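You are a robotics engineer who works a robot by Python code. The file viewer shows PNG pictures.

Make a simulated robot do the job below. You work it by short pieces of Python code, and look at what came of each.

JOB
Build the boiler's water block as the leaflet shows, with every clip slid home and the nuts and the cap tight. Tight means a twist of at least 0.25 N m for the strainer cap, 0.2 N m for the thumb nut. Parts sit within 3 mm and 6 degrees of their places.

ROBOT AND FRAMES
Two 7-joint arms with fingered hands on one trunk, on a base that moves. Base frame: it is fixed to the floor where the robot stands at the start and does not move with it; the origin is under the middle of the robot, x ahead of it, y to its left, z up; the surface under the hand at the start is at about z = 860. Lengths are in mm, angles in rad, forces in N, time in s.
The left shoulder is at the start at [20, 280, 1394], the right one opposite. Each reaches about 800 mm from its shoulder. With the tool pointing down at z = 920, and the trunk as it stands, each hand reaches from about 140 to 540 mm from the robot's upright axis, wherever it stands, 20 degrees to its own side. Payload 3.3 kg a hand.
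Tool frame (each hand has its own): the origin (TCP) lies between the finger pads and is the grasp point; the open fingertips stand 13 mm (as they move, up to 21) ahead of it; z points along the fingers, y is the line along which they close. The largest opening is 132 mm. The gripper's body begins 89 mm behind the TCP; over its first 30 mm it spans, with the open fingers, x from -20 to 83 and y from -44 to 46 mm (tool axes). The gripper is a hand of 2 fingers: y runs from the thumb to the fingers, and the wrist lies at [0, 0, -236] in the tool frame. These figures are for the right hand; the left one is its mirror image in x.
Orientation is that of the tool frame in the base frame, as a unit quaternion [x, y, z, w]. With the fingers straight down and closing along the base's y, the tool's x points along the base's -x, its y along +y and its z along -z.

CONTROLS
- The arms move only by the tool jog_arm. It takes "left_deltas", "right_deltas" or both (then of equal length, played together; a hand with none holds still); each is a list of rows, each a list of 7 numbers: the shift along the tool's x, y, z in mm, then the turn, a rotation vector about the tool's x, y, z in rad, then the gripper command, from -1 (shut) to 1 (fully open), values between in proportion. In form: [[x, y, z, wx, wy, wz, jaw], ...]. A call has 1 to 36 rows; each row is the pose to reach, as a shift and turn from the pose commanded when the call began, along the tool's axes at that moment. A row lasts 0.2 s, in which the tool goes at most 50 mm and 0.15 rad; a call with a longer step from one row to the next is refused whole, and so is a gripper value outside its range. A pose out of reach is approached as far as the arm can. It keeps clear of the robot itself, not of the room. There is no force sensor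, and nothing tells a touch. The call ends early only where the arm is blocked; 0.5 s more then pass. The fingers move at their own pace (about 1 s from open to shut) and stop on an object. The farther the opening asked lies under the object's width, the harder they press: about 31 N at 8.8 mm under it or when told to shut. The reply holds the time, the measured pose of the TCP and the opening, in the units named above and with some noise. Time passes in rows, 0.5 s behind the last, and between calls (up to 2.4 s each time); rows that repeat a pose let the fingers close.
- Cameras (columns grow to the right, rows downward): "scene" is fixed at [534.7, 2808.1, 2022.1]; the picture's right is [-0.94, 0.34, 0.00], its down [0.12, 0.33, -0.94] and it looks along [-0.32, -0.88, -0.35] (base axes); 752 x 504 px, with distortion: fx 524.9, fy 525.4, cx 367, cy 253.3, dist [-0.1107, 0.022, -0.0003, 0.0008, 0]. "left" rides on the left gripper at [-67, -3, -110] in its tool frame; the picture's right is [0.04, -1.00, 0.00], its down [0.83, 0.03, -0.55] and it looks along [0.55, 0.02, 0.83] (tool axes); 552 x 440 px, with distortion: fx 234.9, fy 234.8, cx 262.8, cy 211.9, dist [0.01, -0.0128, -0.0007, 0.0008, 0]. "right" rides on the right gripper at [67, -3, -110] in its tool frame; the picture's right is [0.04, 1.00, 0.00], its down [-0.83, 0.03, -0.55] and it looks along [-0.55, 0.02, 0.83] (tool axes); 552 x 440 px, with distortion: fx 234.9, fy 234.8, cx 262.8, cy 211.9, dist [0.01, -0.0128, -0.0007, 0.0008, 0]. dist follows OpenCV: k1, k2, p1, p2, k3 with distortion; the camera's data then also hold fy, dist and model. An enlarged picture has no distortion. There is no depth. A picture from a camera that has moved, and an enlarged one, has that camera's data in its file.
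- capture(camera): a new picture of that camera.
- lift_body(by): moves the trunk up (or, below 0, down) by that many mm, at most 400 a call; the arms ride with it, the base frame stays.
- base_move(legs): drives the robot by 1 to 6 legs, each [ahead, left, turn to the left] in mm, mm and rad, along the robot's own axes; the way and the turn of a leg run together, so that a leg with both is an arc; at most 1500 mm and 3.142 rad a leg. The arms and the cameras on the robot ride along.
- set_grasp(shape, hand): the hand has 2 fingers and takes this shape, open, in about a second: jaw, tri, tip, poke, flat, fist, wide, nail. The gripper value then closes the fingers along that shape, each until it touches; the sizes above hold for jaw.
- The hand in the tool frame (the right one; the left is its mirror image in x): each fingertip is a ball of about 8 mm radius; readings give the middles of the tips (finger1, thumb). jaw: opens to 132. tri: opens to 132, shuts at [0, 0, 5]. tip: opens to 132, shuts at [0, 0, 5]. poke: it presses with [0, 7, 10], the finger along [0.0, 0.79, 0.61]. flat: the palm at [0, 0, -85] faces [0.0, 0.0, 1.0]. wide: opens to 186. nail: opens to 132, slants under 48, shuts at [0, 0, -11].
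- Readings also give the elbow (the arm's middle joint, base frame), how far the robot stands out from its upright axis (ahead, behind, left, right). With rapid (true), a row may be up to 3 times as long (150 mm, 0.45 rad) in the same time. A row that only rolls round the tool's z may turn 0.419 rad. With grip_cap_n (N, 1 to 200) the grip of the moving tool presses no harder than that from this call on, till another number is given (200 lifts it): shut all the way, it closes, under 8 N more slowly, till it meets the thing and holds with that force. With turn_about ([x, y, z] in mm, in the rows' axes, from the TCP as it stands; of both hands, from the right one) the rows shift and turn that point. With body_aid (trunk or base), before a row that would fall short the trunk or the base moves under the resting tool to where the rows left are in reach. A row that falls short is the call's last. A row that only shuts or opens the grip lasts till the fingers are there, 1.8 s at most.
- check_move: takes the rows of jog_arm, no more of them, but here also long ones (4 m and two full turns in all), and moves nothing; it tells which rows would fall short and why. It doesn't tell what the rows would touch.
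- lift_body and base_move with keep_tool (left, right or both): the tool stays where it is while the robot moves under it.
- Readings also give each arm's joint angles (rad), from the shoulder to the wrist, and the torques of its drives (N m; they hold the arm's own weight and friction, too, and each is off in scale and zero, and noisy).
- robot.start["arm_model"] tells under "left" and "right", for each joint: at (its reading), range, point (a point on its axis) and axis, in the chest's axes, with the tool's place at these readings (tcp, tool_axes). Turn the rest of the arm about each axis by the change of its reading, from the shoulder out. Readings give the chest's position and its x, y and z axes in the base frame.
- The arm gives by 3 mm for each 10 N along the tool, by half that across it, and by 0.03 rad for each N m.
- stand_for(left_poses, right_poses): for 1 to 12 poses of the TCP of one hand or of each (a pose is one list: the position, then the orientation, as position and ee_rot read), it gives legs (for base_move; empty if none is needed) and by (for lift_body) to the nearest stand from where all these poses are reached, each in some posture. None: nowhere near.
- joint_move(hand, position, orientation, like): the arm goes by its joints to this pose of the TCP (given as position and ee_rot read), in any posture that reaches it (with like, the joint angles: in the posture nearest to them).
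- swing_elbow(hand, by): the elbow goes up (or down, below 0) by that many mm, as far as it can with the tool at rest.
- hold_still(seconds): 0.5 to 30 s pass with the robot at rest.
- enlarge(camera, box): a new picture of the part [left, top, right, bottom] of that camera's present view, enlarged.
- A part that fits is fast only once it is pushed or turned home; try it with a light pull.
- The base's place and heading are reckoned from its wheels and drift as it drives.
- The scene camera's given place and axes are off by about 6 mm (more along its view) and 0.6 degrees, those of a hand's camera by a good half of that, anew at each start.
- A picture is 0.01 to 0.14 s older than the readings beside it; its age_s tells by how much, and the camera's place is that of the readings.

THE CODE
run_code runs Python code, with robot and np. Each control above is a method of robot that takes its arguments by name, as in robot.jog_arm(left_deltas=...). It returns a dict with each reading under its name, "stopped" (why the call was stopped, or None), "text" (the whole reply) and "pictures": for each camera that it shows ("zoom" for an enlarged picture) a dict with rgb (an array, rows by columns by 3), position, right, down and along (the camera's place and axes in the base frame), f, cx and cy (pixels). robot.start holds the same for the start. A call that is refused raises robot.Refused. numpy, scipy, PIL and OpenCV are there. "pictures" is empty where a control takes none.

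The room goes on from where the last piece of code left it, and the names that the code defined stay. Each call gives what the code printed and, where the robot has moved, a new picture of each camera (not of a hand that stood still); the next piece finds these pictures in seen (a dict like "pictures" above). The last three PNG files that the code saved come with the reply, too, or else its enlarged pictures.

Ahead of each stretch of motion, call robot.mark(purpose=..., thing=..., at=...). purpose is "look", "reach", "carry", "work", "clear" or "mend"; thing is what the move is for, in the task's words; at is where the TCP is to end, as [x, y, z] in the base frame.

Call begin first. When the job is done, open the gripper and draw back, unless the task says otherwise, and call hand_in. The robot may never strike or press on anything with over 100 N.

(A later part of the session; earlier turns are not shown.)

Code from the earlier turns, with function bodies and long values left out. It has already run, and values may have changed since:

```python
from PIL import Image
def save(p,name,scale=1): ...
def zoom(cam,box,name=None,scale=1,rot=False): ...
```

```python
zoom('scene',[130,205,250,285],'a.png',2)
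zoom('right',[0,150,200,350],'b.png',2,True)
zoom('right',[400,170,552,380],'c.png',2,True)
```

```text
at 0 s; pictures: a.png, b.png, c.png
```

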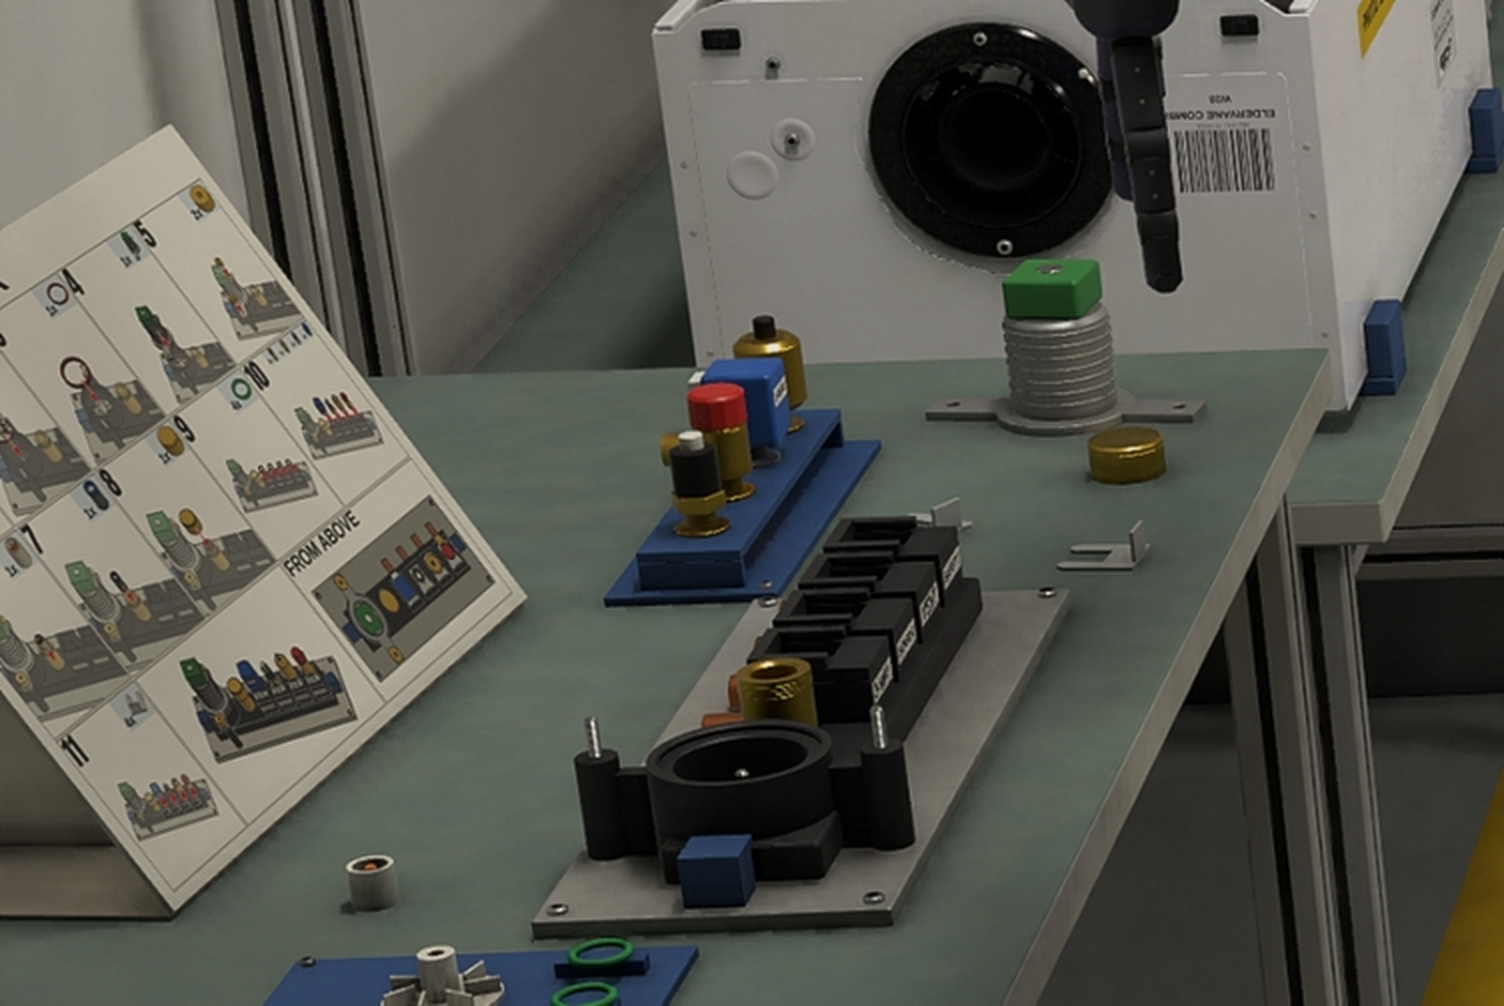

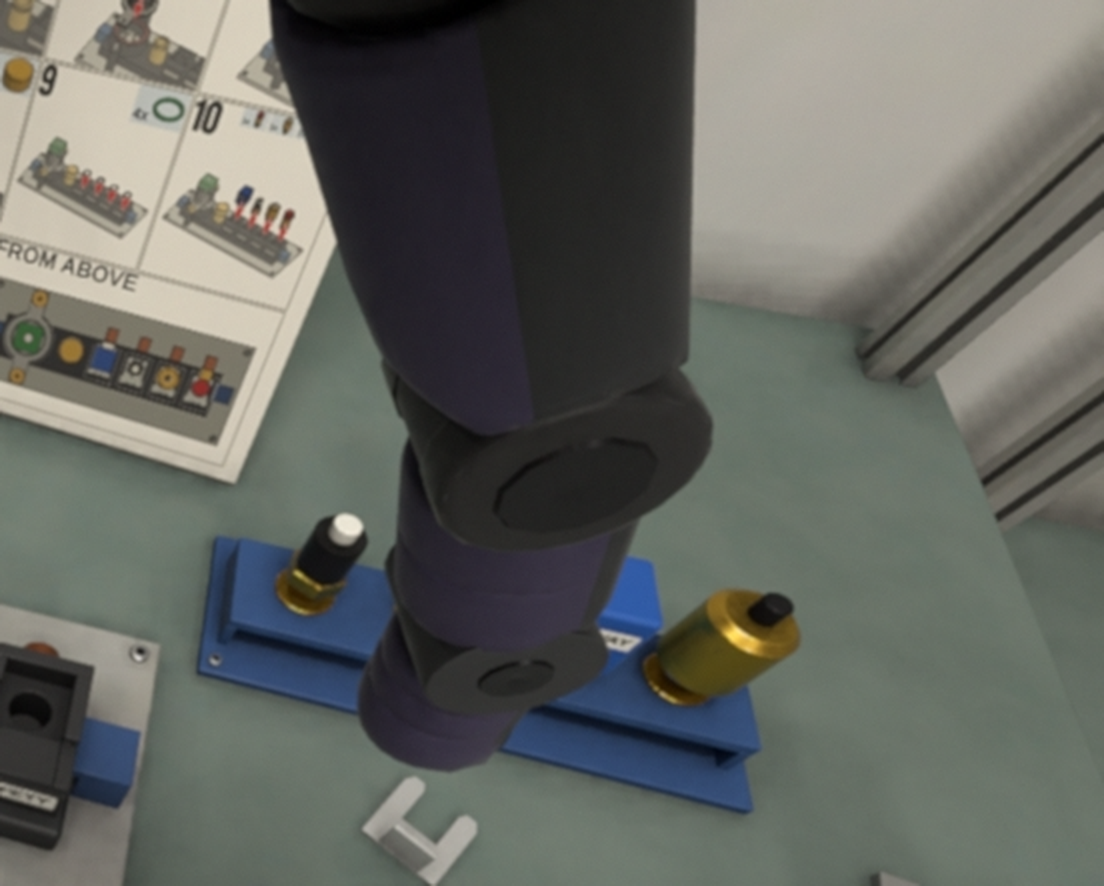

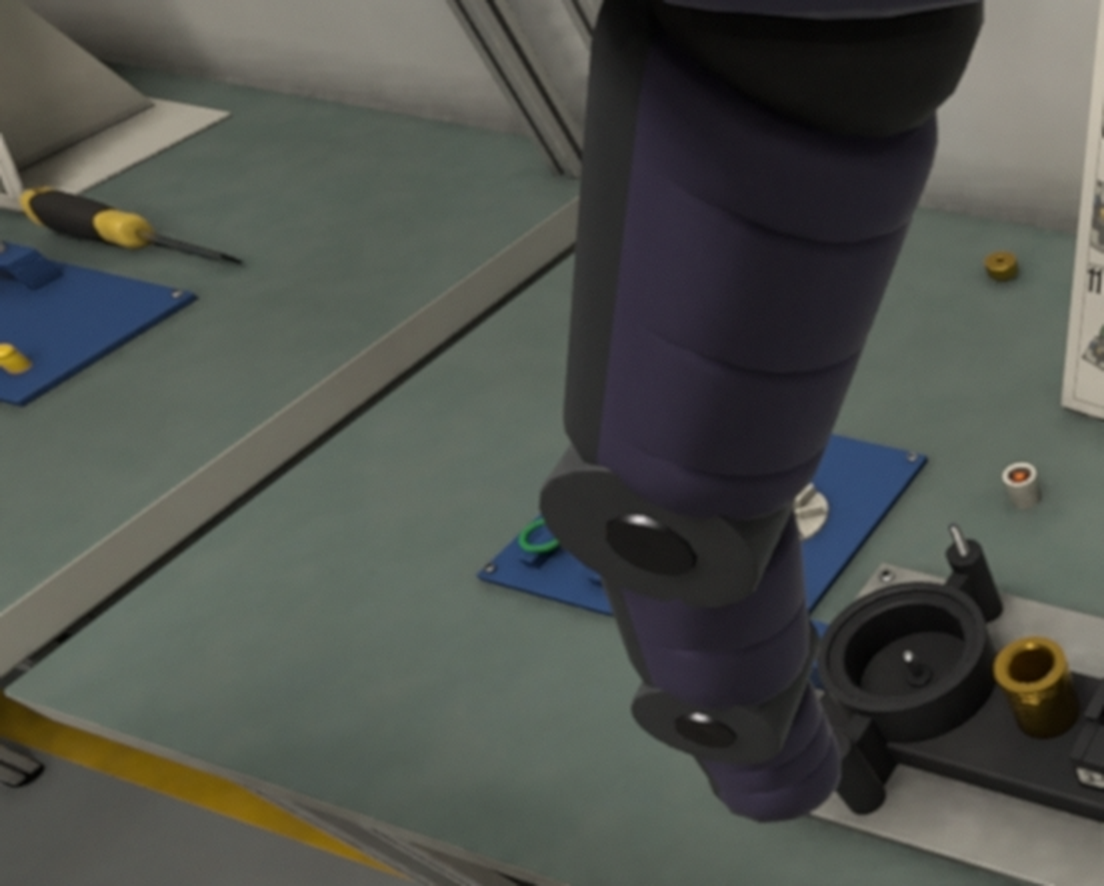

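```python
import cv2
from scipy.spatial.transform import Rotation as Rot, Slerp
from scipy.optimize import least_squares
np.set_printoptions(precision=2,suppress=True,linewidth=160)
def ray(p,u,v):
    fy=p.get('fy',p['f'])
    if 'dist' in p and p['dist'] is not None:
        K=np.array([[p['f'],0,p['cx']],[0,fy,p['cy']],[0,0,1.]])
        x,y=cv2.undistortPointsIter(np.array([[[u,v]]],float),K,np.array(p['dist'],float),None,None,(3,50,1e-9))[0,0]
    else:
        x=(u-p['cx'])/p['f']; y=(v-p['cy'])/fy
    d=x*np.array(p['right'])+y*np.array(p['down'])+np.array(p['along'])
    return np.array(p['position'],float),d/np.linalg.norm(d)
def onz(p,u,v,z):
    o,d=ray(p,u,v); return o+d*(z-o[2])/d[2]
def proj(p,X):
    X=np.atleast_2d(np.array(X,float))-np.array(p['position'])
    c=np.stack([X@np.array(p['right']),X@np.array(p['down']),X@np.array(p['along'])],1)
    x=c[:,0]/c[:,2]; y=c[:,1]/c[:,2]
    if 'dist' in p and p['dist'] is not None:
        k1,k2,p1,p2,k3=p['dist']; r2=x*x+y*y; f=1+k1*r2+k2*r2**2+k3*r2**3
        x,y=x*f+2*p1*x*y+p2*(r2+2*x*x), y*f+p1*(r2+2*y*y)+2*p2*x*y
    return np.stack([p['f']*x+p['cx'],p.get('fy',p['f'])*y+p['cy']],1)
def tri(rays):
    A=np.zeros((3,3));b=np.zeros(3)
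    for o,d in rays:
        M=np.eye(3)-np.outer(d,d);A+=M;b+=M@o
    X=np.linalg.solve(A,b)
    return X,[float(np.linalg.norm(np.cross(X-o,d))) for o,d in rays]
PR=robot.start['pictures']['right']; PS=robot.start['pictures']['scene']; PL=robot.start['pictures']['left']
for n,(u,v,z) in dict(plate_fr=(199,131,866),plate_br=(190,206,866),pump=(354,219,910),sleeve=(323,216,915),safety=(217,192,910),way3=(297,211,910),cap=(68,97,880),clip1=(159,113,861),clip2=(127,160,861),valve=(328,270,875),nut=(332,322,868),motor=(10,113,870),sensor=(151,221,885),vent=(69,200,885),edge1=(140,65,860),edge2=(400,157,860),leafL=(317,287,860),leafR=(170,243,860)).items():
    print(n,onz(PR,u,v,z))
print()
for n,(u,v,z) in dict(nut1=(113,290.5,868),nut2=(132,304.5,868),strainer=(113.5,312.5,875),clip3=(110,307,861),valve=(160,280.7,875),imp=(164.8,287,885),seal=(155.5,294,875),o1=(178,286,875),o4=(170.5,296.5,875),c1=(190,312,860),c2=(85,321,860)).items():
    print(n,onz(PS,u,v,z))
```

```text
plate_fr [ 369.79 -459.84  866.  ]
plate_br [ 530.96 -497.1   866.  ]
pump [ 521.32 -153.14  910.  ]
sleeve [ 513.03 -219.    915.  ]
safety [ 469.57 -427.15  910.  ]
way3 [ 506.41 -271.08  910.  ]
cap [ 319.81 -663.81  880.  ]
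clip1 [ 342.98 -527.84  861.  ]
clip2 [ 432.37 -608.    861.  ]
valve [ 708.13 -162.02  875.  ]
nut [ 951.02 -100.85  868.  ]
motor [ 349.5  -784.89  870.  ]
sensor [ 560.89 -580.43  885.  ]
vent [ 514.13 -737.33  885.  ]
edge1 [ 272.03 -544.09  860.  ]
edge2 [406.07 -76.17 860.  ]
leafL [ 794.18 -173.44  860.  ]
leafR [ 644.75 -562.42  860.  ]

nut1 [964.98   3.46 868.  ]
nut2 [854.91 219.6  868.  ]
strainer [936.6  300.02 875.  ]
clip3 [964.37 197.72 861.  ]
valve [718.71 -32.39 875.  ]
imp [691.44  89.71 885.  ]
seal [739.94 143.07 875.  ]
o1 [623.86  76.01 875.  ]
o4 [664.2  201.24 875.  ]
c1 [575.25 385.26 860.  ]
c2 [1069.41  319.21  860.  ]
at 0 s; pictures: none, as the robot has not moved
```

```python
import time, os
print(os.cpu_count())
for i in range(3):
    t0=time.time(); r=robot.capture(camera='right'); p=r['pictures']['right']; print(time.time()-t0,[k for k in r], p['position'],np.round(p['along'],5).tolist())
print(r['text'])
print('legs',onz(PR,157,47,0),onz(PR,390,132,0), onz(PR,128,33,0))
print('base',onz(PL,215,103,200),onz(PL,318,101,200),onz(PL,215,103,100),onz(PL,318,101,100))
zoom('scene',[200,110,370,440],'a.png',2)
zoom('left',[180,60,360,330],'b.png',2)
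zoom('right',[0,0,552,220],'c.png',2)
```

```text
2
1.2983019351959229 ['stopped', 'text', 'taken', 'pictures'] [ 253.6 -349.4 1301.2] [0.5498, 0.0223, -0.835]
0.9868464469909668 ['stopped', 'text', 'taken', 'pictures'] [ 253.6 -349.4 1301.2] [0.5498, 0.0223, -0.835]
0.3789052963256836 ['stopped', 'text', 'taken', 'pictures'] [ 253.6 -349.4 1301.2] [0.5498, 0.0223, -0.835]
taken
legs [ 234.97 -829.49    0.  ] [566.86 351.84   0.  ] [ 187.57 -948.02    0.  ]
base [250.21 221.07 200.  ] [ 239.48 -225.2   200.  ] [235.48 240.41 100.  ] [ 223.78 -245.95  100.  ]
at 0 s; pictures: a.png, b.png, c.png
```

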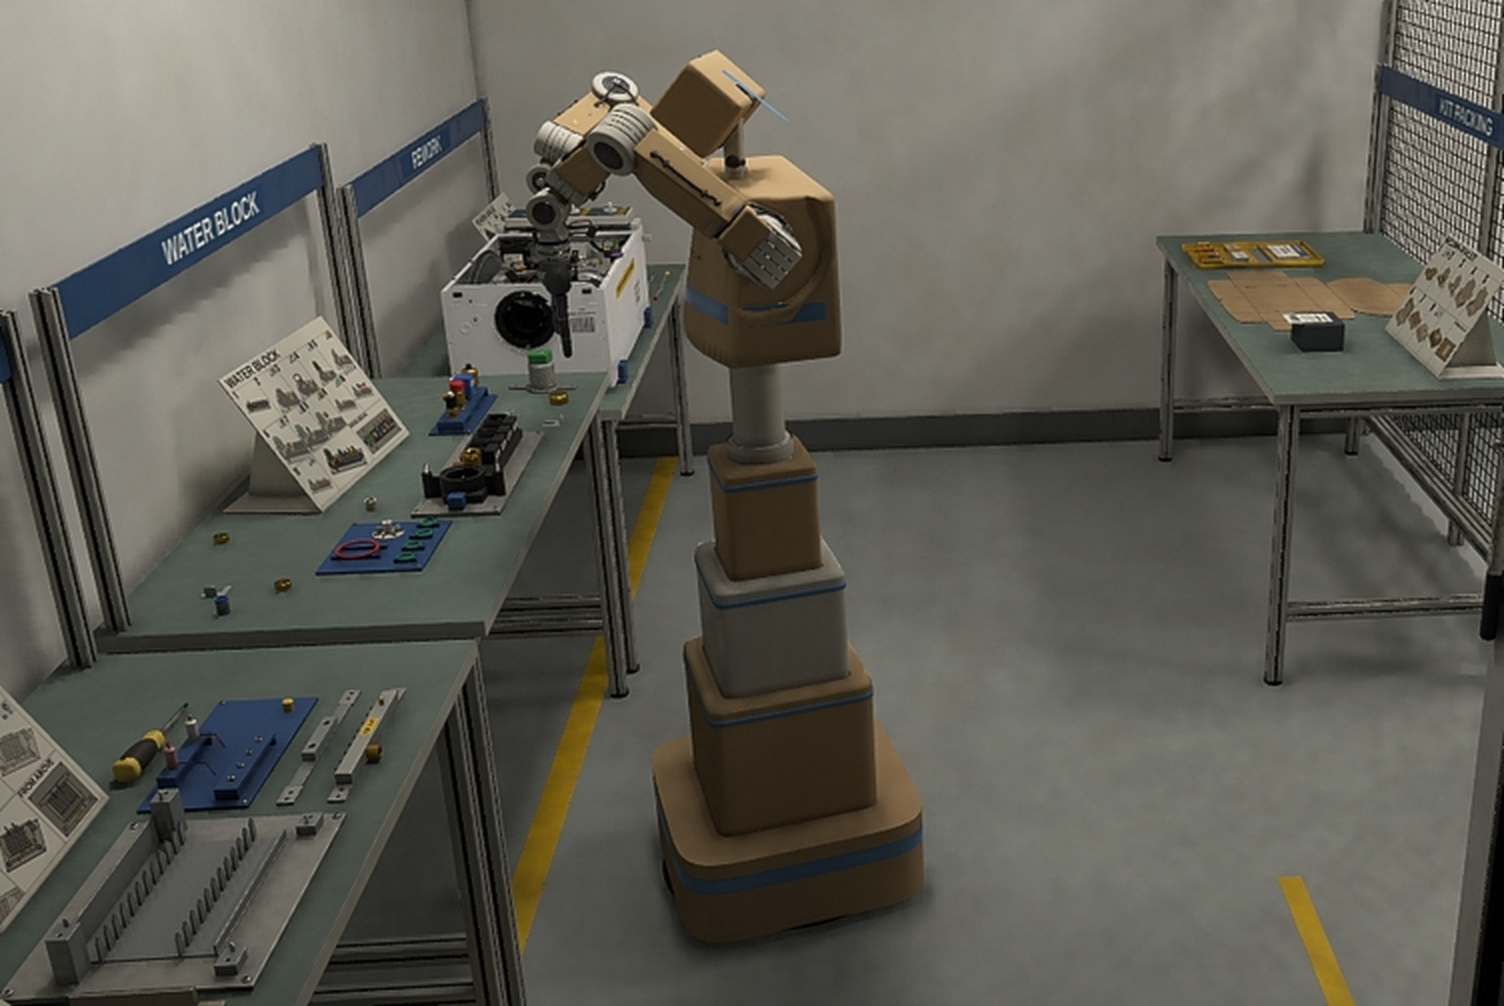

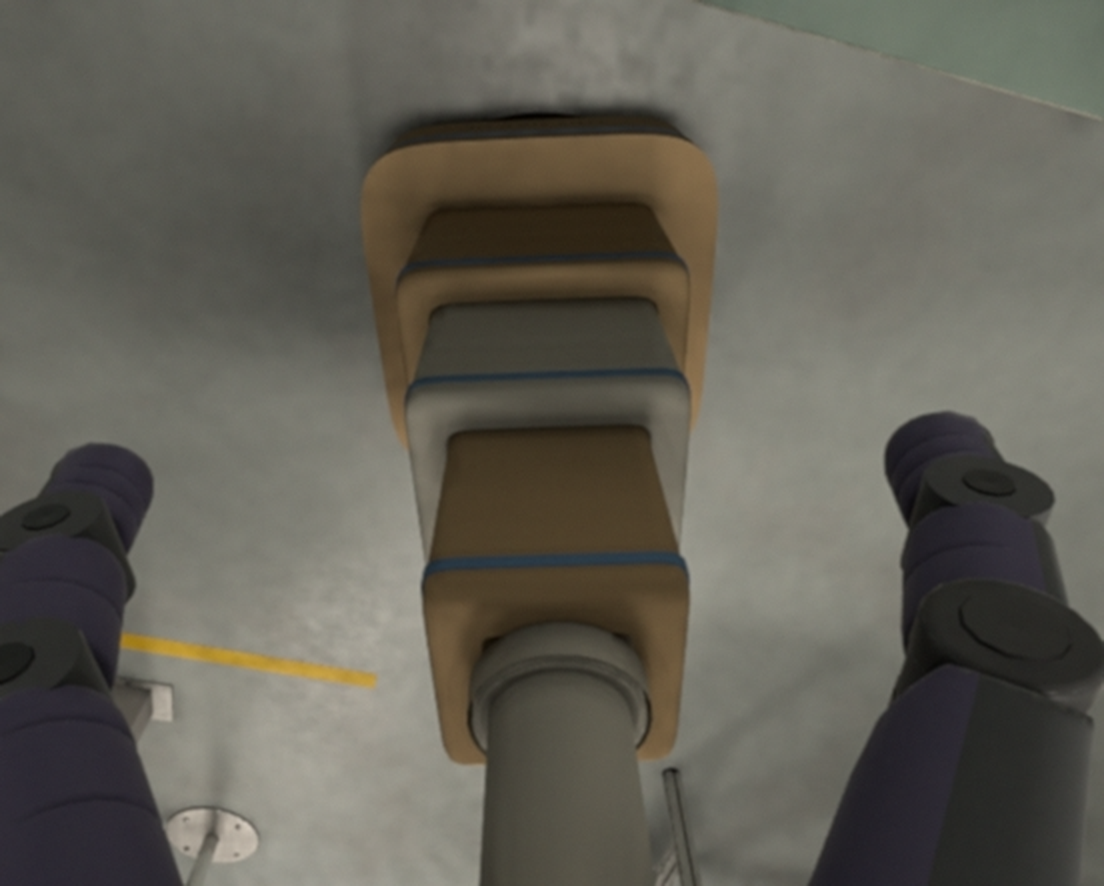

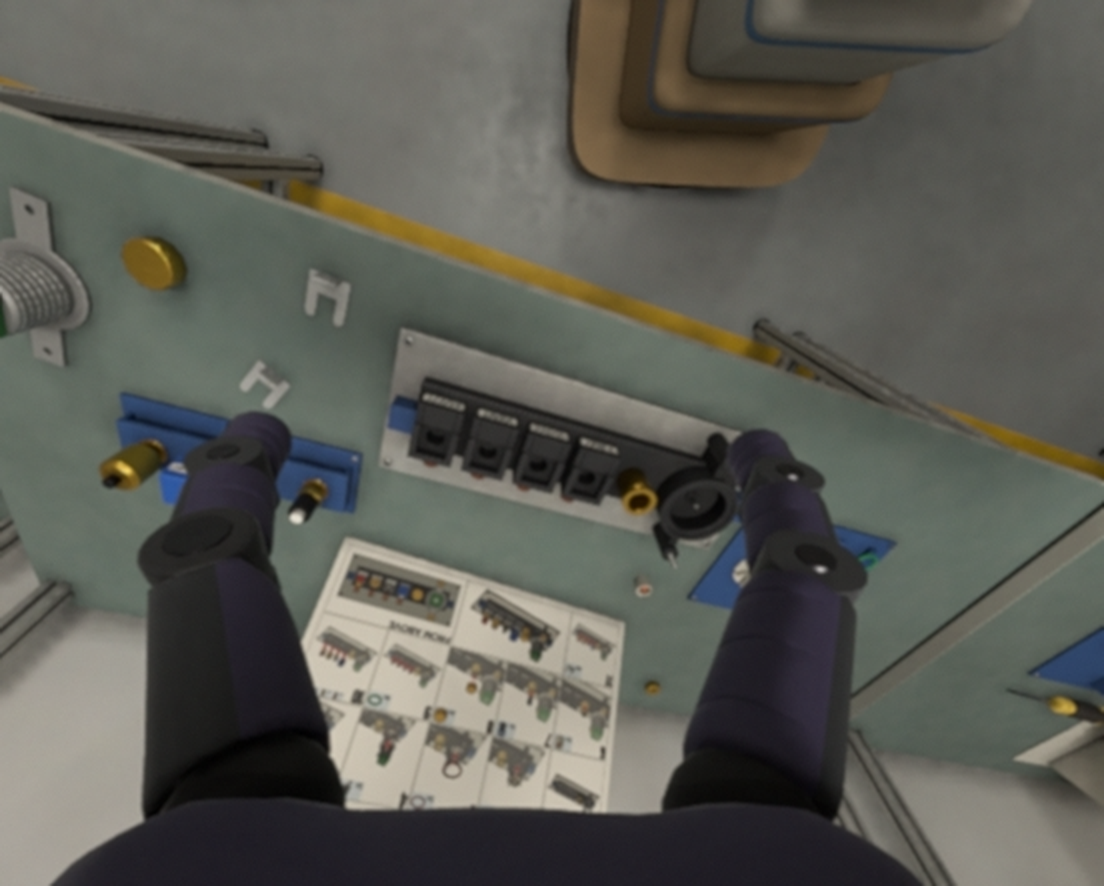

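```python
ZP={}
def Z(cam,box,key,fn=None,scale=2,rot=False,gain=1.0,gamma=1.0):
    r=robot.enlarge(camera=cam,box=[int(round(b)) for b in box]); p=r['pictures']['zoom']; ZP[key]=p
    p['scale']=scale;p['rot']=rot;p['cam']=cam
    if fn: show(p,fn,gain=gain,gamma=gamma)
    return p
def show(p,fn,gain=1.0,gamma=1.0,curves=(),pts=()):
    a=np.asarray(p['rgb']).astype(float)/255
    a=np.clip((a**gamma)*gain,0,1)
    s=p.get('scale',2)
    im=cv2.resize((a*255).astype(np.uint8),None,fx=s,fy=s,interpolation=cv2.INTER_CUBIC)
    for c in curves:
        q=(proj(p,c)+0.5)*s-0.5
        for x,y in q: 
            if abs(x)<5000 and abs(y)<5000: cv2.circle(im,(int(round(x*16)),int(round(y*16))),14,(0,255,255),-1,cv2.LINE_AA,4)
    for c in pts:
        x,y=((proj(p,c)+0.5)*s-0.5)[0]
        if abs(x)<5000 and abs(y)<5000: cv2.drawMarker(im,(int(round(x)),int(round(y))),(255,0,255),cv2.MARKER_CROSS,14,1)
    if p.get('rot'): im=im[::-1,::-1]
    Image.fromarray(np.ascontiguousarray(im)).save(fn)
def px(p,x,y):
    s=p.get('scale',2);h,w=p['rgb'].shape[:2]
    if p.get('rot'): x=w*s-1-x;y=h*s-1-y
    return (x+0.5)/s-0.5,(y+0.5)/s-0.5
def R_(key,x,y): p=ZP[key]; return ray(p,*px(p,x,y))
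def OZ(key,x,y,z): p=ZP[key]; return onz(p,*px(p,x,y),z)
Z('right',[190,150,282,223],'r0a','a.png',rot=True,gamma=0.55)
Z('right',[295,185,387,258],'r0b','b.png',rot=True,gamma=0.55)
Z('scene',[170,238,212,280],'s0a','c.png',gamma=0.55)
```

```text
at 0 s; pictures: a.png, b.png, c.png
```

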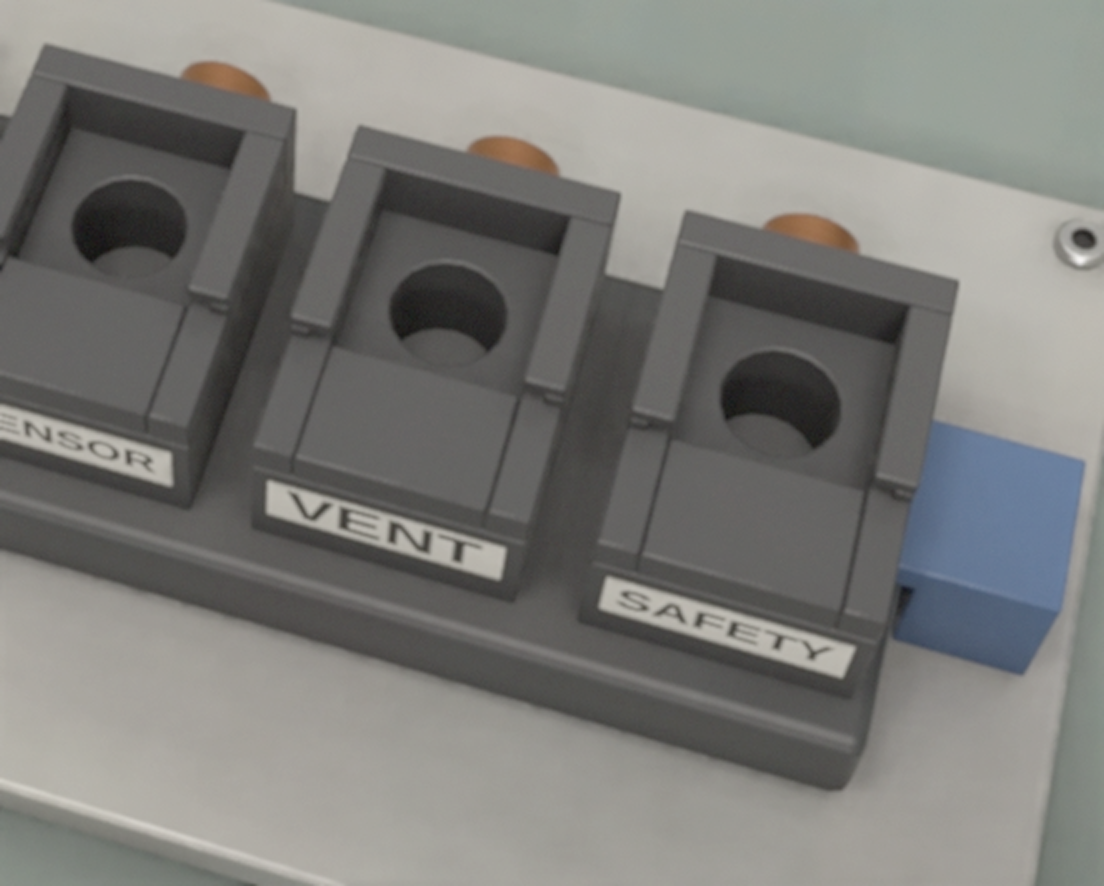

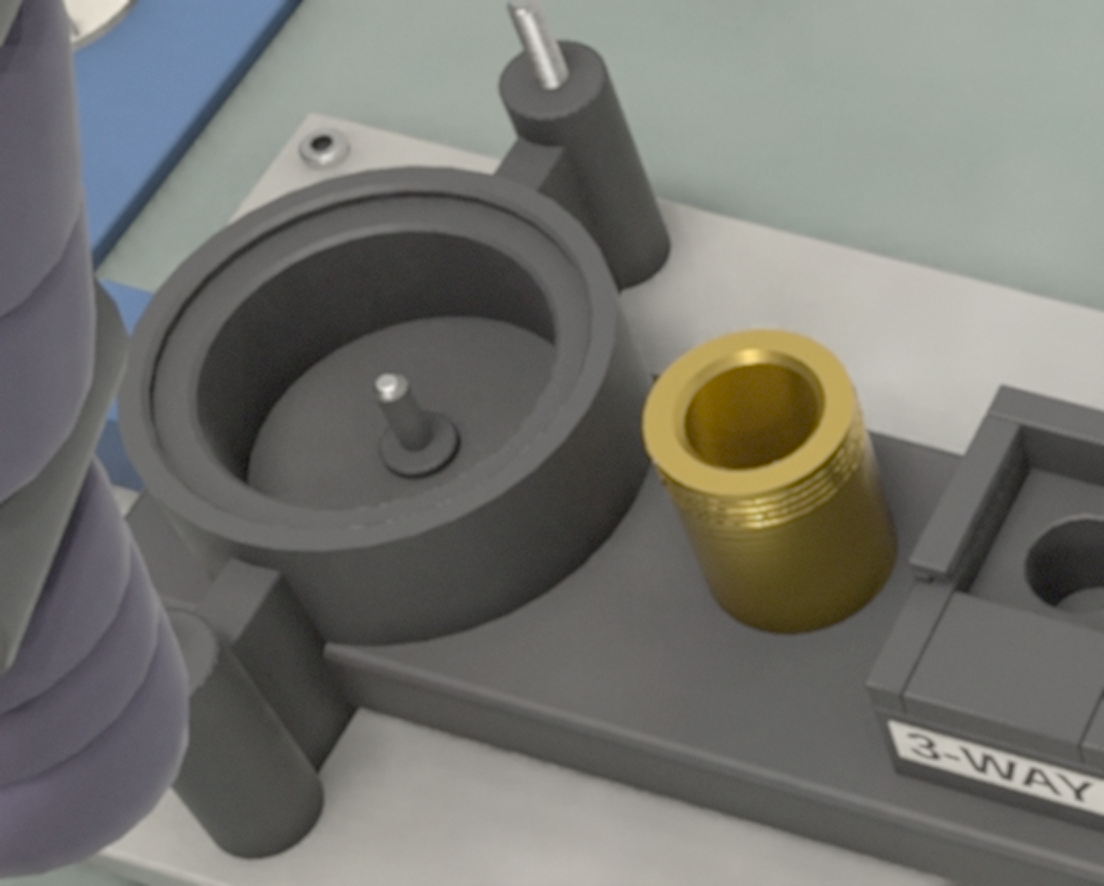

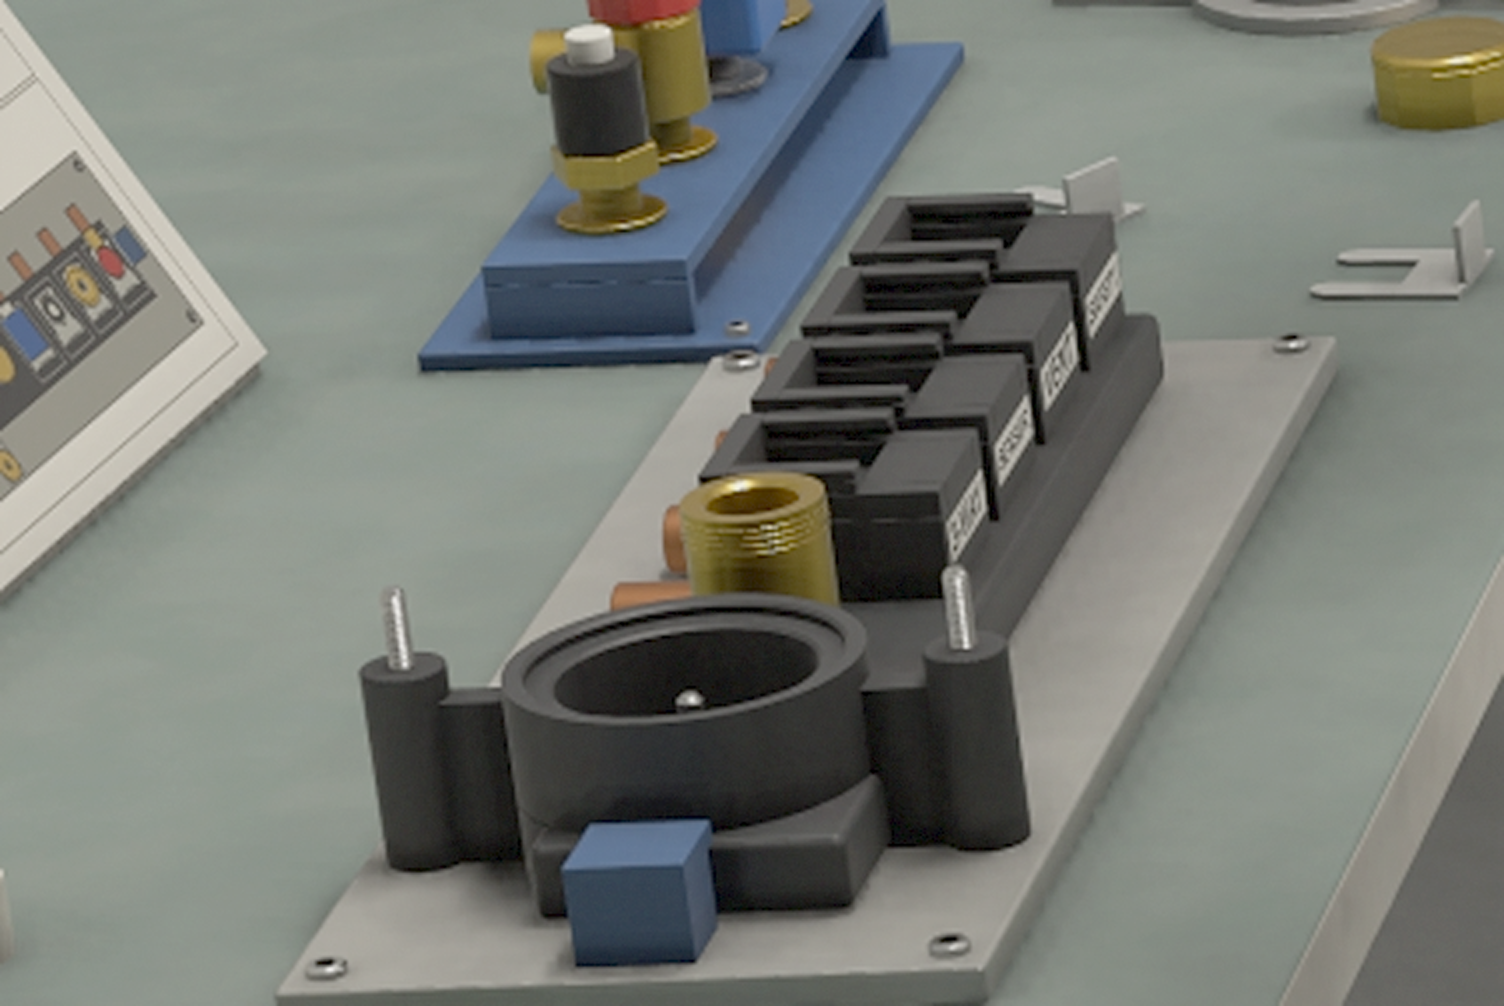

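```python
Z('right',[150,110,400,340],'r0c','a.png',rot=True)
Z('scene',[95,255,200,325],'s0b','b.png')
Z('scene',[160,215,235,265],'s0c','c.png')
```

```text
at 0 s; pictures: a.png, b.png, c.png
```

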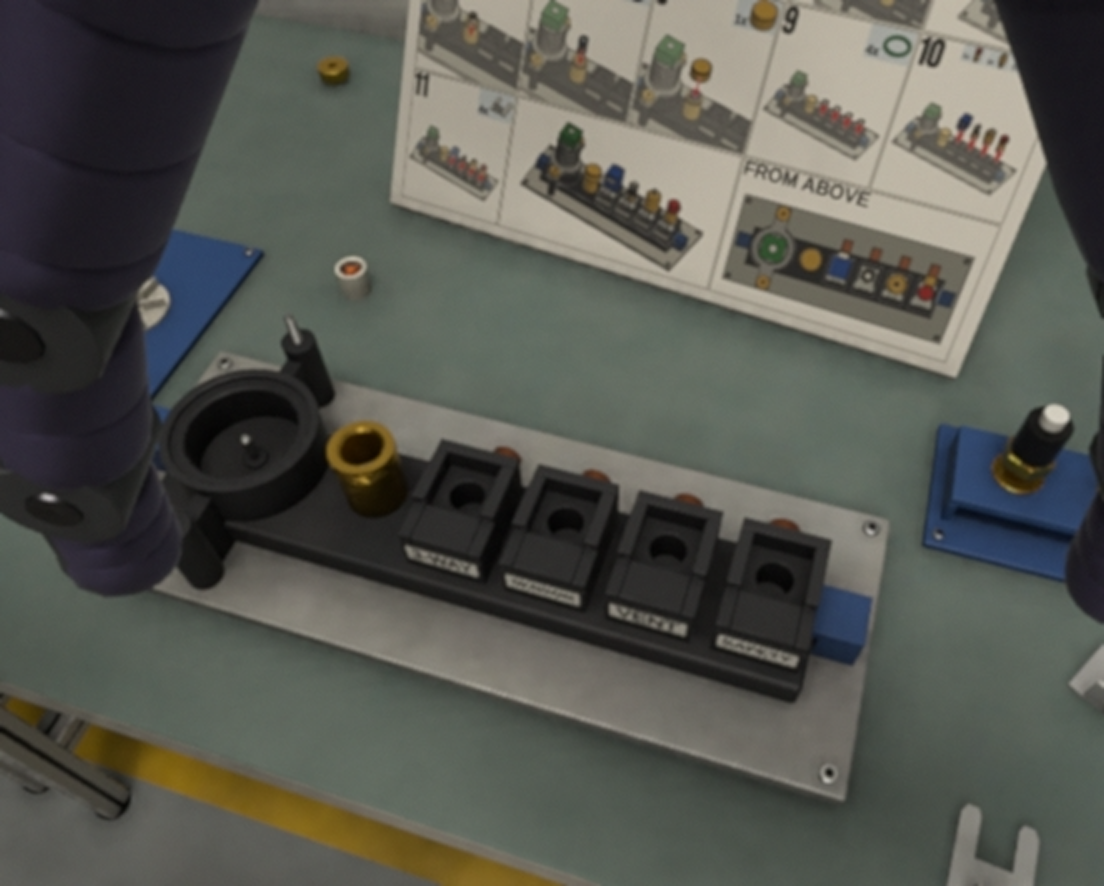

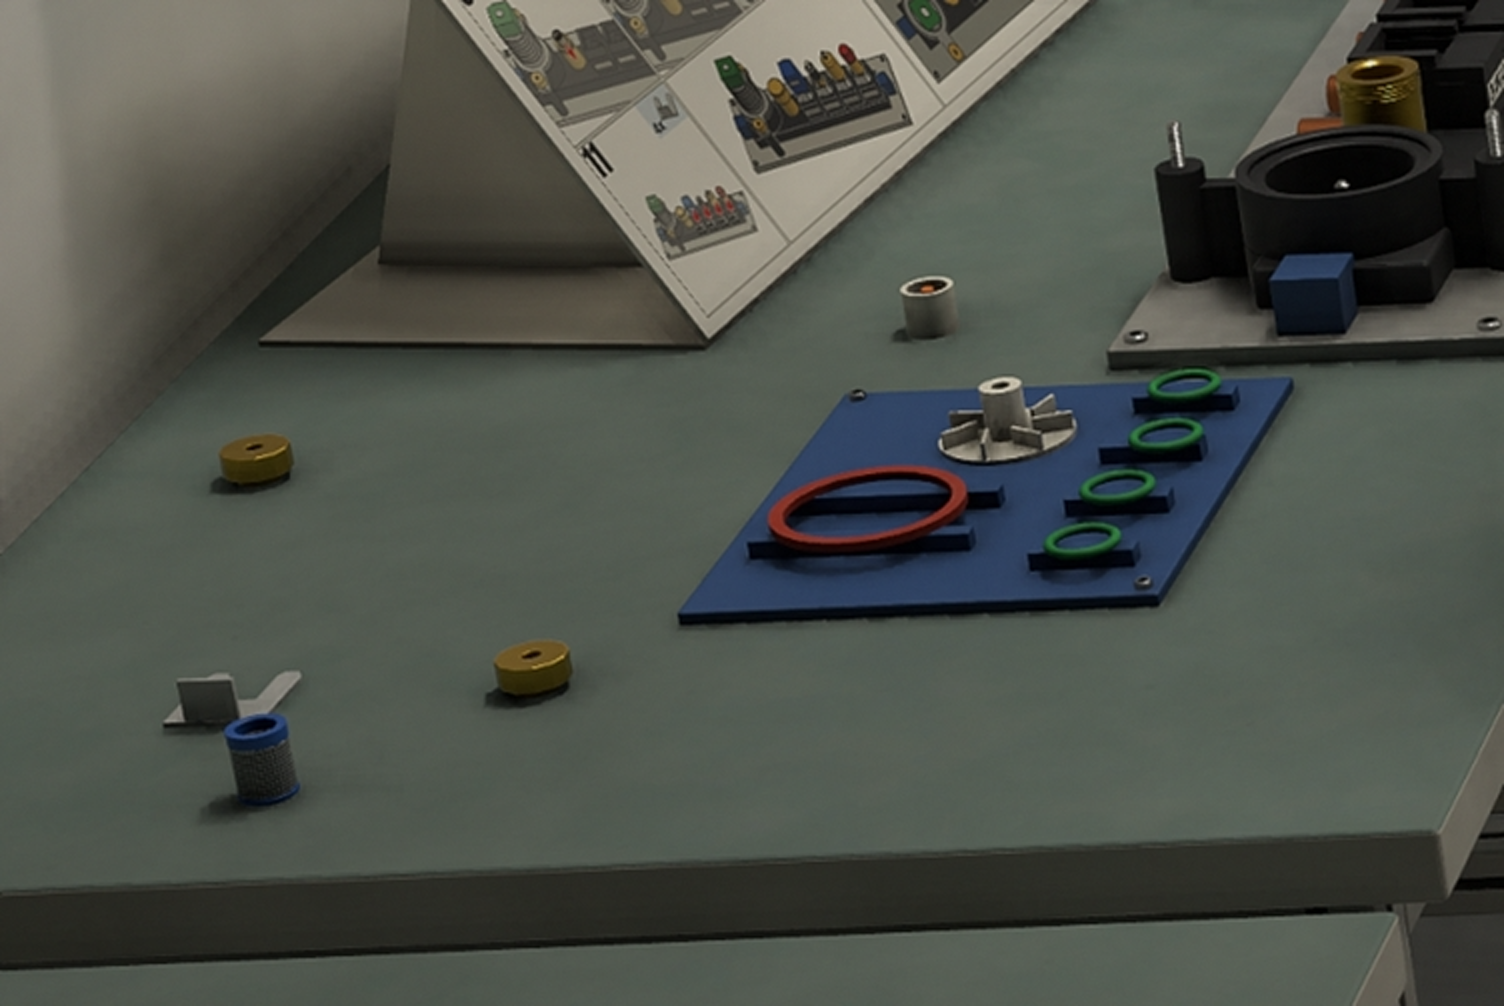

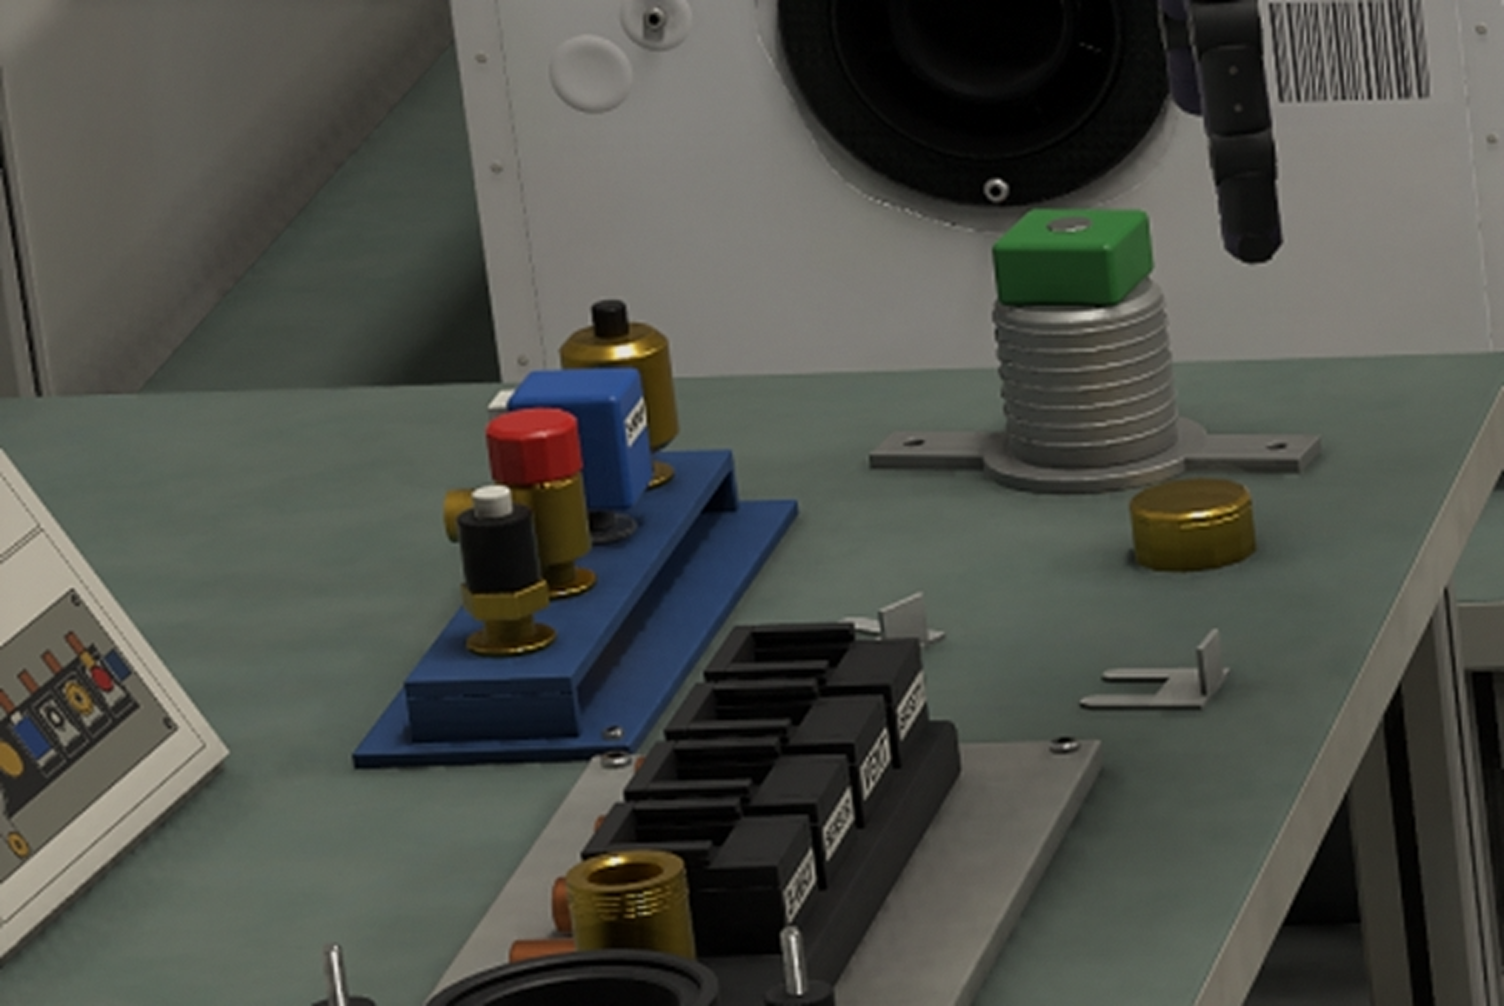

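```python
pairs={'scrBL':(('r0b',323,147),('s0a',327,966)),'scrBR':(('r0a',1081,240),('s0a',740,358)),'scrFR':(('r0c',828,773),('s0a',1290,343)),
'studB':(('r0b',521,6),('s0a',392,590)),'shaft':(('r0b',391,385),('s0a',690,696)),'sleeve':(('r0b',751,410),('s0a',753,497)),
'nut1':(('r0c',333,65),('s0b',255,446)),'valve':(('r0c',351,268),('s0b',927,287)),'sensor':(('r0c',1055,416),('s0c',491,493)),'trayscr':(('r0c',249,252),('s0b',857,394))}
def fitsc(x):
    Rr=Rot.from_rotvec(x[:3]);res=[];P={}
    for n,(a,b) in pairs.items():
        o,d=R_(*b); X,e=tri([R_(*a),(o,Rr.apply(d))]);P[n]=X;res.append(e[0]*2)
    res+= [ (P[n][2]-P['scrBL'][2]) for n in('scrBR','scrFR')]
    res+= [(P['scrBL'][2]-869)*0.2]
    res+=list(x[:3]/0.01)
    return np.array(res),P
sol=least_squares(lambda x:fitsc(x)[0],[.001,.001,.001]); res,P=fitsc(sol.x);print(np.degrees(sol.x),res)
for n in P: print(n,P[n])
RS=Rot.from_rotvec(sol.x)
def SZ(key,x,y,z):
    o,d=R_(key,x,y);d=RS.apply(d);return o+d*(z-o[2])/d[2]
d=P['scrBL']-P['scrBR'];th=np.arctan2(-d[0],d[1]);print('angle',np.degrees(th),np.linalg.norm(d))
U=np.array([np.cos(th),np.sin(th),0]);V=np.array([-np.sin(th),np.cos(th),0])
def uv(X): return np.array([X@U,X@V,X[2]])
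for n in P: print(n,uv(P[n]))
for n,a in dict(nut2=('s0b',532,654,872),strainer=('s0b',256,725,886),clip3=('s0b',208,722,860),imp=('s0b',1001,385,890),seal=('s0b',868,505,874),o1=('s0b',1185,384,873),o2=('s0b',1165,434,873),o3=('s0b',1118,486,873),o4=('s0b',1083,540,873),corner=('s0b',1437,830,860),motor=('s0c',1095,443,866),cap=('s0c',1191,497,880)).items(): print(n,uv(SZ(*a)))
for n,(u,v,z) in dict(cap=(68,97,880),clip1=(159,113,861),clip2=(127,160,861),edge1=(140,65,860),edge2=(400,157,860),leafL=(317,287,860),leafR=(170,243,860),vent=(69,200,885)).items(): print(n,uv(onz(PR,u,v,z)))
```

```text
[-0.17  0.4  -0.1 ] [ 0.11  1.24  0.56  0.56  0.34  0.21  0.21  0.12  0.56  0.89  0.43  0.5  -1.14 -0.3   0.7  -0.18]
scrBL [633.45 -94.53 863.29]
scrBR [ 524.77 -492.88  863.72]
scrFR [ 385.05 -455.05  863.79]
studB [ 609.75 -160.52  930.91]
shaft [ 545.8  -143.59  901.58]
sleeve [ 526.11 -216.05  924.24]
nut1 [967.26 -97.47 861.57]
valve [ 714.91 -162.67  869.77]
sensor [ 553.12 -574.2   932.07]
trayscr [741.9  -81.7  857.76]
angle -15.259892203397975 412.916634168098
scrBL [635.99  75.53 863.29]
scrBR [ 635.99 -337.39  863.72]
scrFR [ 491.24 -337.66  863.79]
studB [630.51   5.62 930.91]
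shaft [564.35   5.12 901.58]
sleeve [564.42 -69.97 924.24]
nut1 [958.81 160.55 861.57]
valve [732.52  31.23 869.77]
sensor [ 684.74 -408.37  932.07]
trayscr [737.25 116.45 857.76]
nut2 [773.59 387.6  872.  ]
strainer [839.91 470.62 886.  ]
clip3 [882.73 412.34 860.  ]
imp [656.78 186.37 890.  ]
seal [687.72 264.52 874.  ]
o1 [596.12 150.64 873.  ]
o2 [591.19 201.   873.  ]
o3 [596.43 250.93 873.  ]
o4 [596.41 301.43 873.  ]
corner [412.95 533.64 860.  ]
motor [ 539.46 -646.81  866.  ]
cap [ 486.07 -542.68  880.  ]
cap [ 483.25 -556.23  880.  ]
clip1 [ 469.81 -418.96  861.  ]
clip2 [ 577.15 -472.76  861.  ]
edge1 [ 405.64 -453.31  860.  ]
edge2 [411.8   33.39 860.  ]
leafL [811.83  41.7  860.  ]
leafR [ 770.05 -372.89  860.  ]
vent [ 690.07 -576.01  885.  ]
at 0 s; pictures: none, as the robot has not moved
```

```python
Z('scene',[200,110,370,440],'s0d')
def SY(key,x,y,yy):
    o,d=R_(key,x,y);d=RS.apply(d);return o+d*(yy-o[1])/d[1]
print('chest',SY('s0d',730,366,170),SY('s0d',841,355,170),SY('s0d',688,340,-170),'box',SY('s0d',725,480,85),SY('s0d',817,470,85))
print('leaflet top', tri([ (lambda o,d:(o,RS.apply(d)))(*R_('s0d',218,378)), ray(PR,300,400)]))
lib = r'''
import numpy as np, cv2, pickle
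from scipy.spatial.transform import Rotation as Rot, Slerp
'''
ST=dict(robot.start); ST.pop('pictures')
LOG=[]
def upd(r):
    for k,v in r.items():
        if k!='pictures': ST[k]=v
    LOG.append({k:v for k,v in r.items() if k not in('pictures','text')})
    if r.get('stopped'): print('STOPPED:',r['stopped'])
    return r
def pose(h): return np.array(ST[h+'_position'],float),Rot.from_quat(ST[h+'_ee_rot'])
# bench frame: base = Rz(th)*bench + off
BF={'th':th,'off':np.zeros(3)}
def b2w(X): return Rot.from_rotvec([0,0,BF['th']]).apply(np.array(X,float))+BF['off']
def w2b(X): return Rot.from_rotvec([0,0,-BF['th']]).apply(np.array(X,float)-BF['off'])
def ori(h,psi,tilt=0,roll=0):
    # psi: bench direction (deg) from the TCP to the camera; tilt>0 leans the wrist to the camera side
    a=np.radians(psi)+BF['th']; c=np.array([np.cos(a),np.sin(a),0]); z=np.array([0,0,-1.])
    x=c if h=='right' else -c
    Rm=Rot.from_matrix(np.stack([x,np.cross(z,x),z],1))
    s=-1 if h=='right' else 1
    return Rm*Rot.from_rotvec([0,s*np.radians(tilt),0])*Rot.from_rotvec([np.radians(roll),0,0])
def psi_of(h,Rm=None):
    if Rm is None: Rm=pose(h)[1]
    c=Rm.apply([1 if h=='right' else -1,0,0]); return np.degrees(np.arctan2(c[1],c[0])-BF['th'])%360
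def status(h):
    p,Rm=pose(h); z=Rm.apply([0,0,1])
    print(h,'uvz',w2b(p),'psi %.2f'%psi_of(h),'lean(mrad)',Rot.from_rotvec([0,0,-BF['th']]).apply(z)[:2]*1000,'w',ST[h+'_width'],'tips',ST[h+'_fingertips'])
    print('   q',ST[h+'_joint angles'],'tau',ST[h+'_joint torques'],'elbow',w2b(ST[h+'_elbow']).round(),'chest z',ST['chest position'][2],'t',ST['t'])
def leg_to(u,v,rel):
    x,y,hd=ST['robot x, y, heading']; T=b2w([u,v,0]); dth=BF['th']+np.radians(rel)-hd
    d=Rot.from_rotvec([0,0,-hd]).apply(T-[x,y,0])[:2]
    if abs(dth)>1e-6:
        Vm=np.array([[np.sin(dth),-(1-np.cos(dth))],[1-np.cos(dth),np.sin(dth)]])/dth; d=np.linalg.solve(Vm,d)
    return [float(d[0]),float(d[1]),float(dth)]
print(leg_to(272,-70,-12)); status('left');status('right')
import inspect
print([m for m in dir(robot) if not m.startswith('_')])
```

```text
chest [  80.14  170.   1171.21] [-121.34  170.   1170.86] [ 100.92 -170.   1123.48] box [ 87.17  85.   922.63] [-88.44  85.   919.7 ]
leaflet top (array([ 940.28, -237.99, 1097.05]), [18.485078002274882, 18.48507800227493])
[272.45356384612415, -81.4795411885981, -0.4727748726880264]
left uvz [ 332.12   99.52 1204.1 ] psi 15.26 lean(mrad) [-1.93 -0.53] w 131.8 tips [[-0.3, 74.5, 5.1], [-0.2, -74.4, 5.9]]
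   q [2.377, -0.23, -2.182, 1.597, -0.71, 0.757, -1.22] tau [10.47, 5.37, 2.45, -3.11, -0.02, -0.06, -0.02] elbow [ 167.  244. 1581.] chest z 1393.0 t 0.0
right uvz [ 401.09 -251.71 1191.1 ] psi 195.15 lean(mrad) [0. 0.] w 132.0 tips [[-0.1, 74.0, 5.0], [0.6, -73.8, 5.3]]
   q [-0.651, 2.316, 0.75, 2.164, -1.189, 0.431, 1.175] tau [9.16, 4.99, 3.31, -2.39, -0.13, 0.1, -0.01] elbow [ 286. -422. 1550.] chest z 1393.0 t 0.0
['Refused', 'start']
at 0 s; pictures: 032_zoom.png
```

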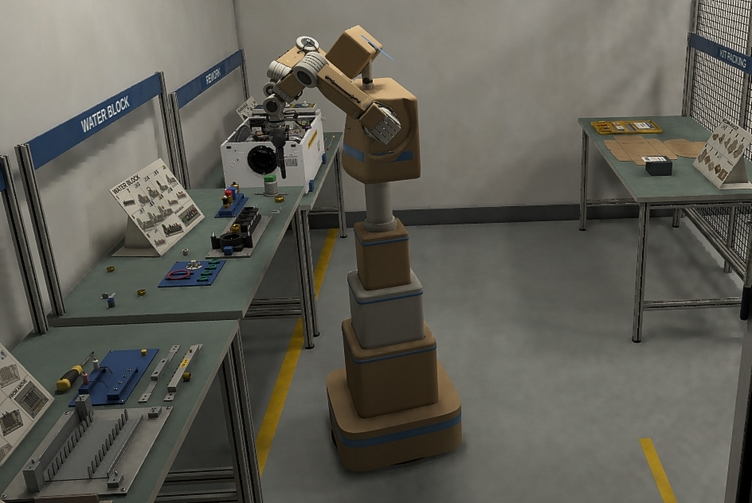

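```python
def mark(purpose,thing,at): robot.mark(purpose=purpose,thing=thing,at=[float(round(a,1)) for a in b2w(at)])
mark('reach','impeller',[657,165,890])
r=upd(robot.base_move(legs=[leg_to(272,-70,-12)])); print(r['text']); status('left');status('right')
```

```text
t: 4.3
left_position: [551.3, -297.4, 1203.3]
left_ee_rot: [0.241, 0.971, 0.002, -0.002]
left_width: 131.8
left_shape: jaw
left_fingertips: [[-0.3, 74.5, 5.1], [-0.2, -74.4, 5.9]]
left_joint angles: [2.159, -0.168, -1.88, 1.497, -1.197, 0.606, -1.452]
left_joint torques: [11.42, 4.37, 3.98, -2.1, -0.07, -0.14, 0.07]
left_elbow: [566.3, -83.8, 1544.2]
right_position: [360.6, -599.5, 1190.6]
right_ee_rot: [0.243, 0.97, 0.002, 0.0]
right_width: 132.0
right_shape: jaw
right_fingertips: [[-0.1, 74.0, 5.0], [0.6, -73.8, 5.3]]
right_joint angles: [-0.653, 2.314, 0.749, 2.164, -1.187, 0.431, 1.173]
right_joint torques: [9.61, 4.49, 3.67, -1.84, -0.19, 0.06, -0.01]
right_elbow: [162.9, -646.4, 1549.9]
trunk travel left (down, up): [-676.0, 85.0]
robot x, y, heading: [242.3, -142.5, -0.484]
stands out: [439.0, 298.0, 337.0, 558.0]
chest position: [244.4, -147.1, 1394.4]
chest axes: [[0.8837, -0.468, -0.0048], [0.468, 0.8837, 0.0021], [0.0033, -0.0041, 1.0]]
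left uvz [ 610.14 -141.81 1203.3 ] psi 347.38 lean(mrad) [-4.09  3.9 ] w 131.8 tips [[-0.3, 74.5, 5.1], [-0.2, -74.4, 5.9]]
   q [2.159, -0.168, -1.88, 1.497, -1.197, 0.606, -1.452] tau [11.42, 4.37, 3.98, -2.1, -0.07, -0.14, 0.07] elbow [ 568.   68. 1544.] chest z 1394.4 t 4.3
right uvz [ 505.67 -483.45 1190.6 ] psi 167.13 lean(mrad) [-0.08  4.  ] w 132.0 tips [[-0.1, 74.0, 5.0], [0.6, -73.8, 5.3]]
   q [-0.653, 2.314, 0.749, 2.164, -1.187, 0.431, 1.173] tau [9.61, 4.49, 3.67, -1.84, -0.19, 0.06, -0.01] elbow [ 327. -581. 1550.] chest z 1394.4 t 4.3
at 4 s; pictures: scene, right, left
```

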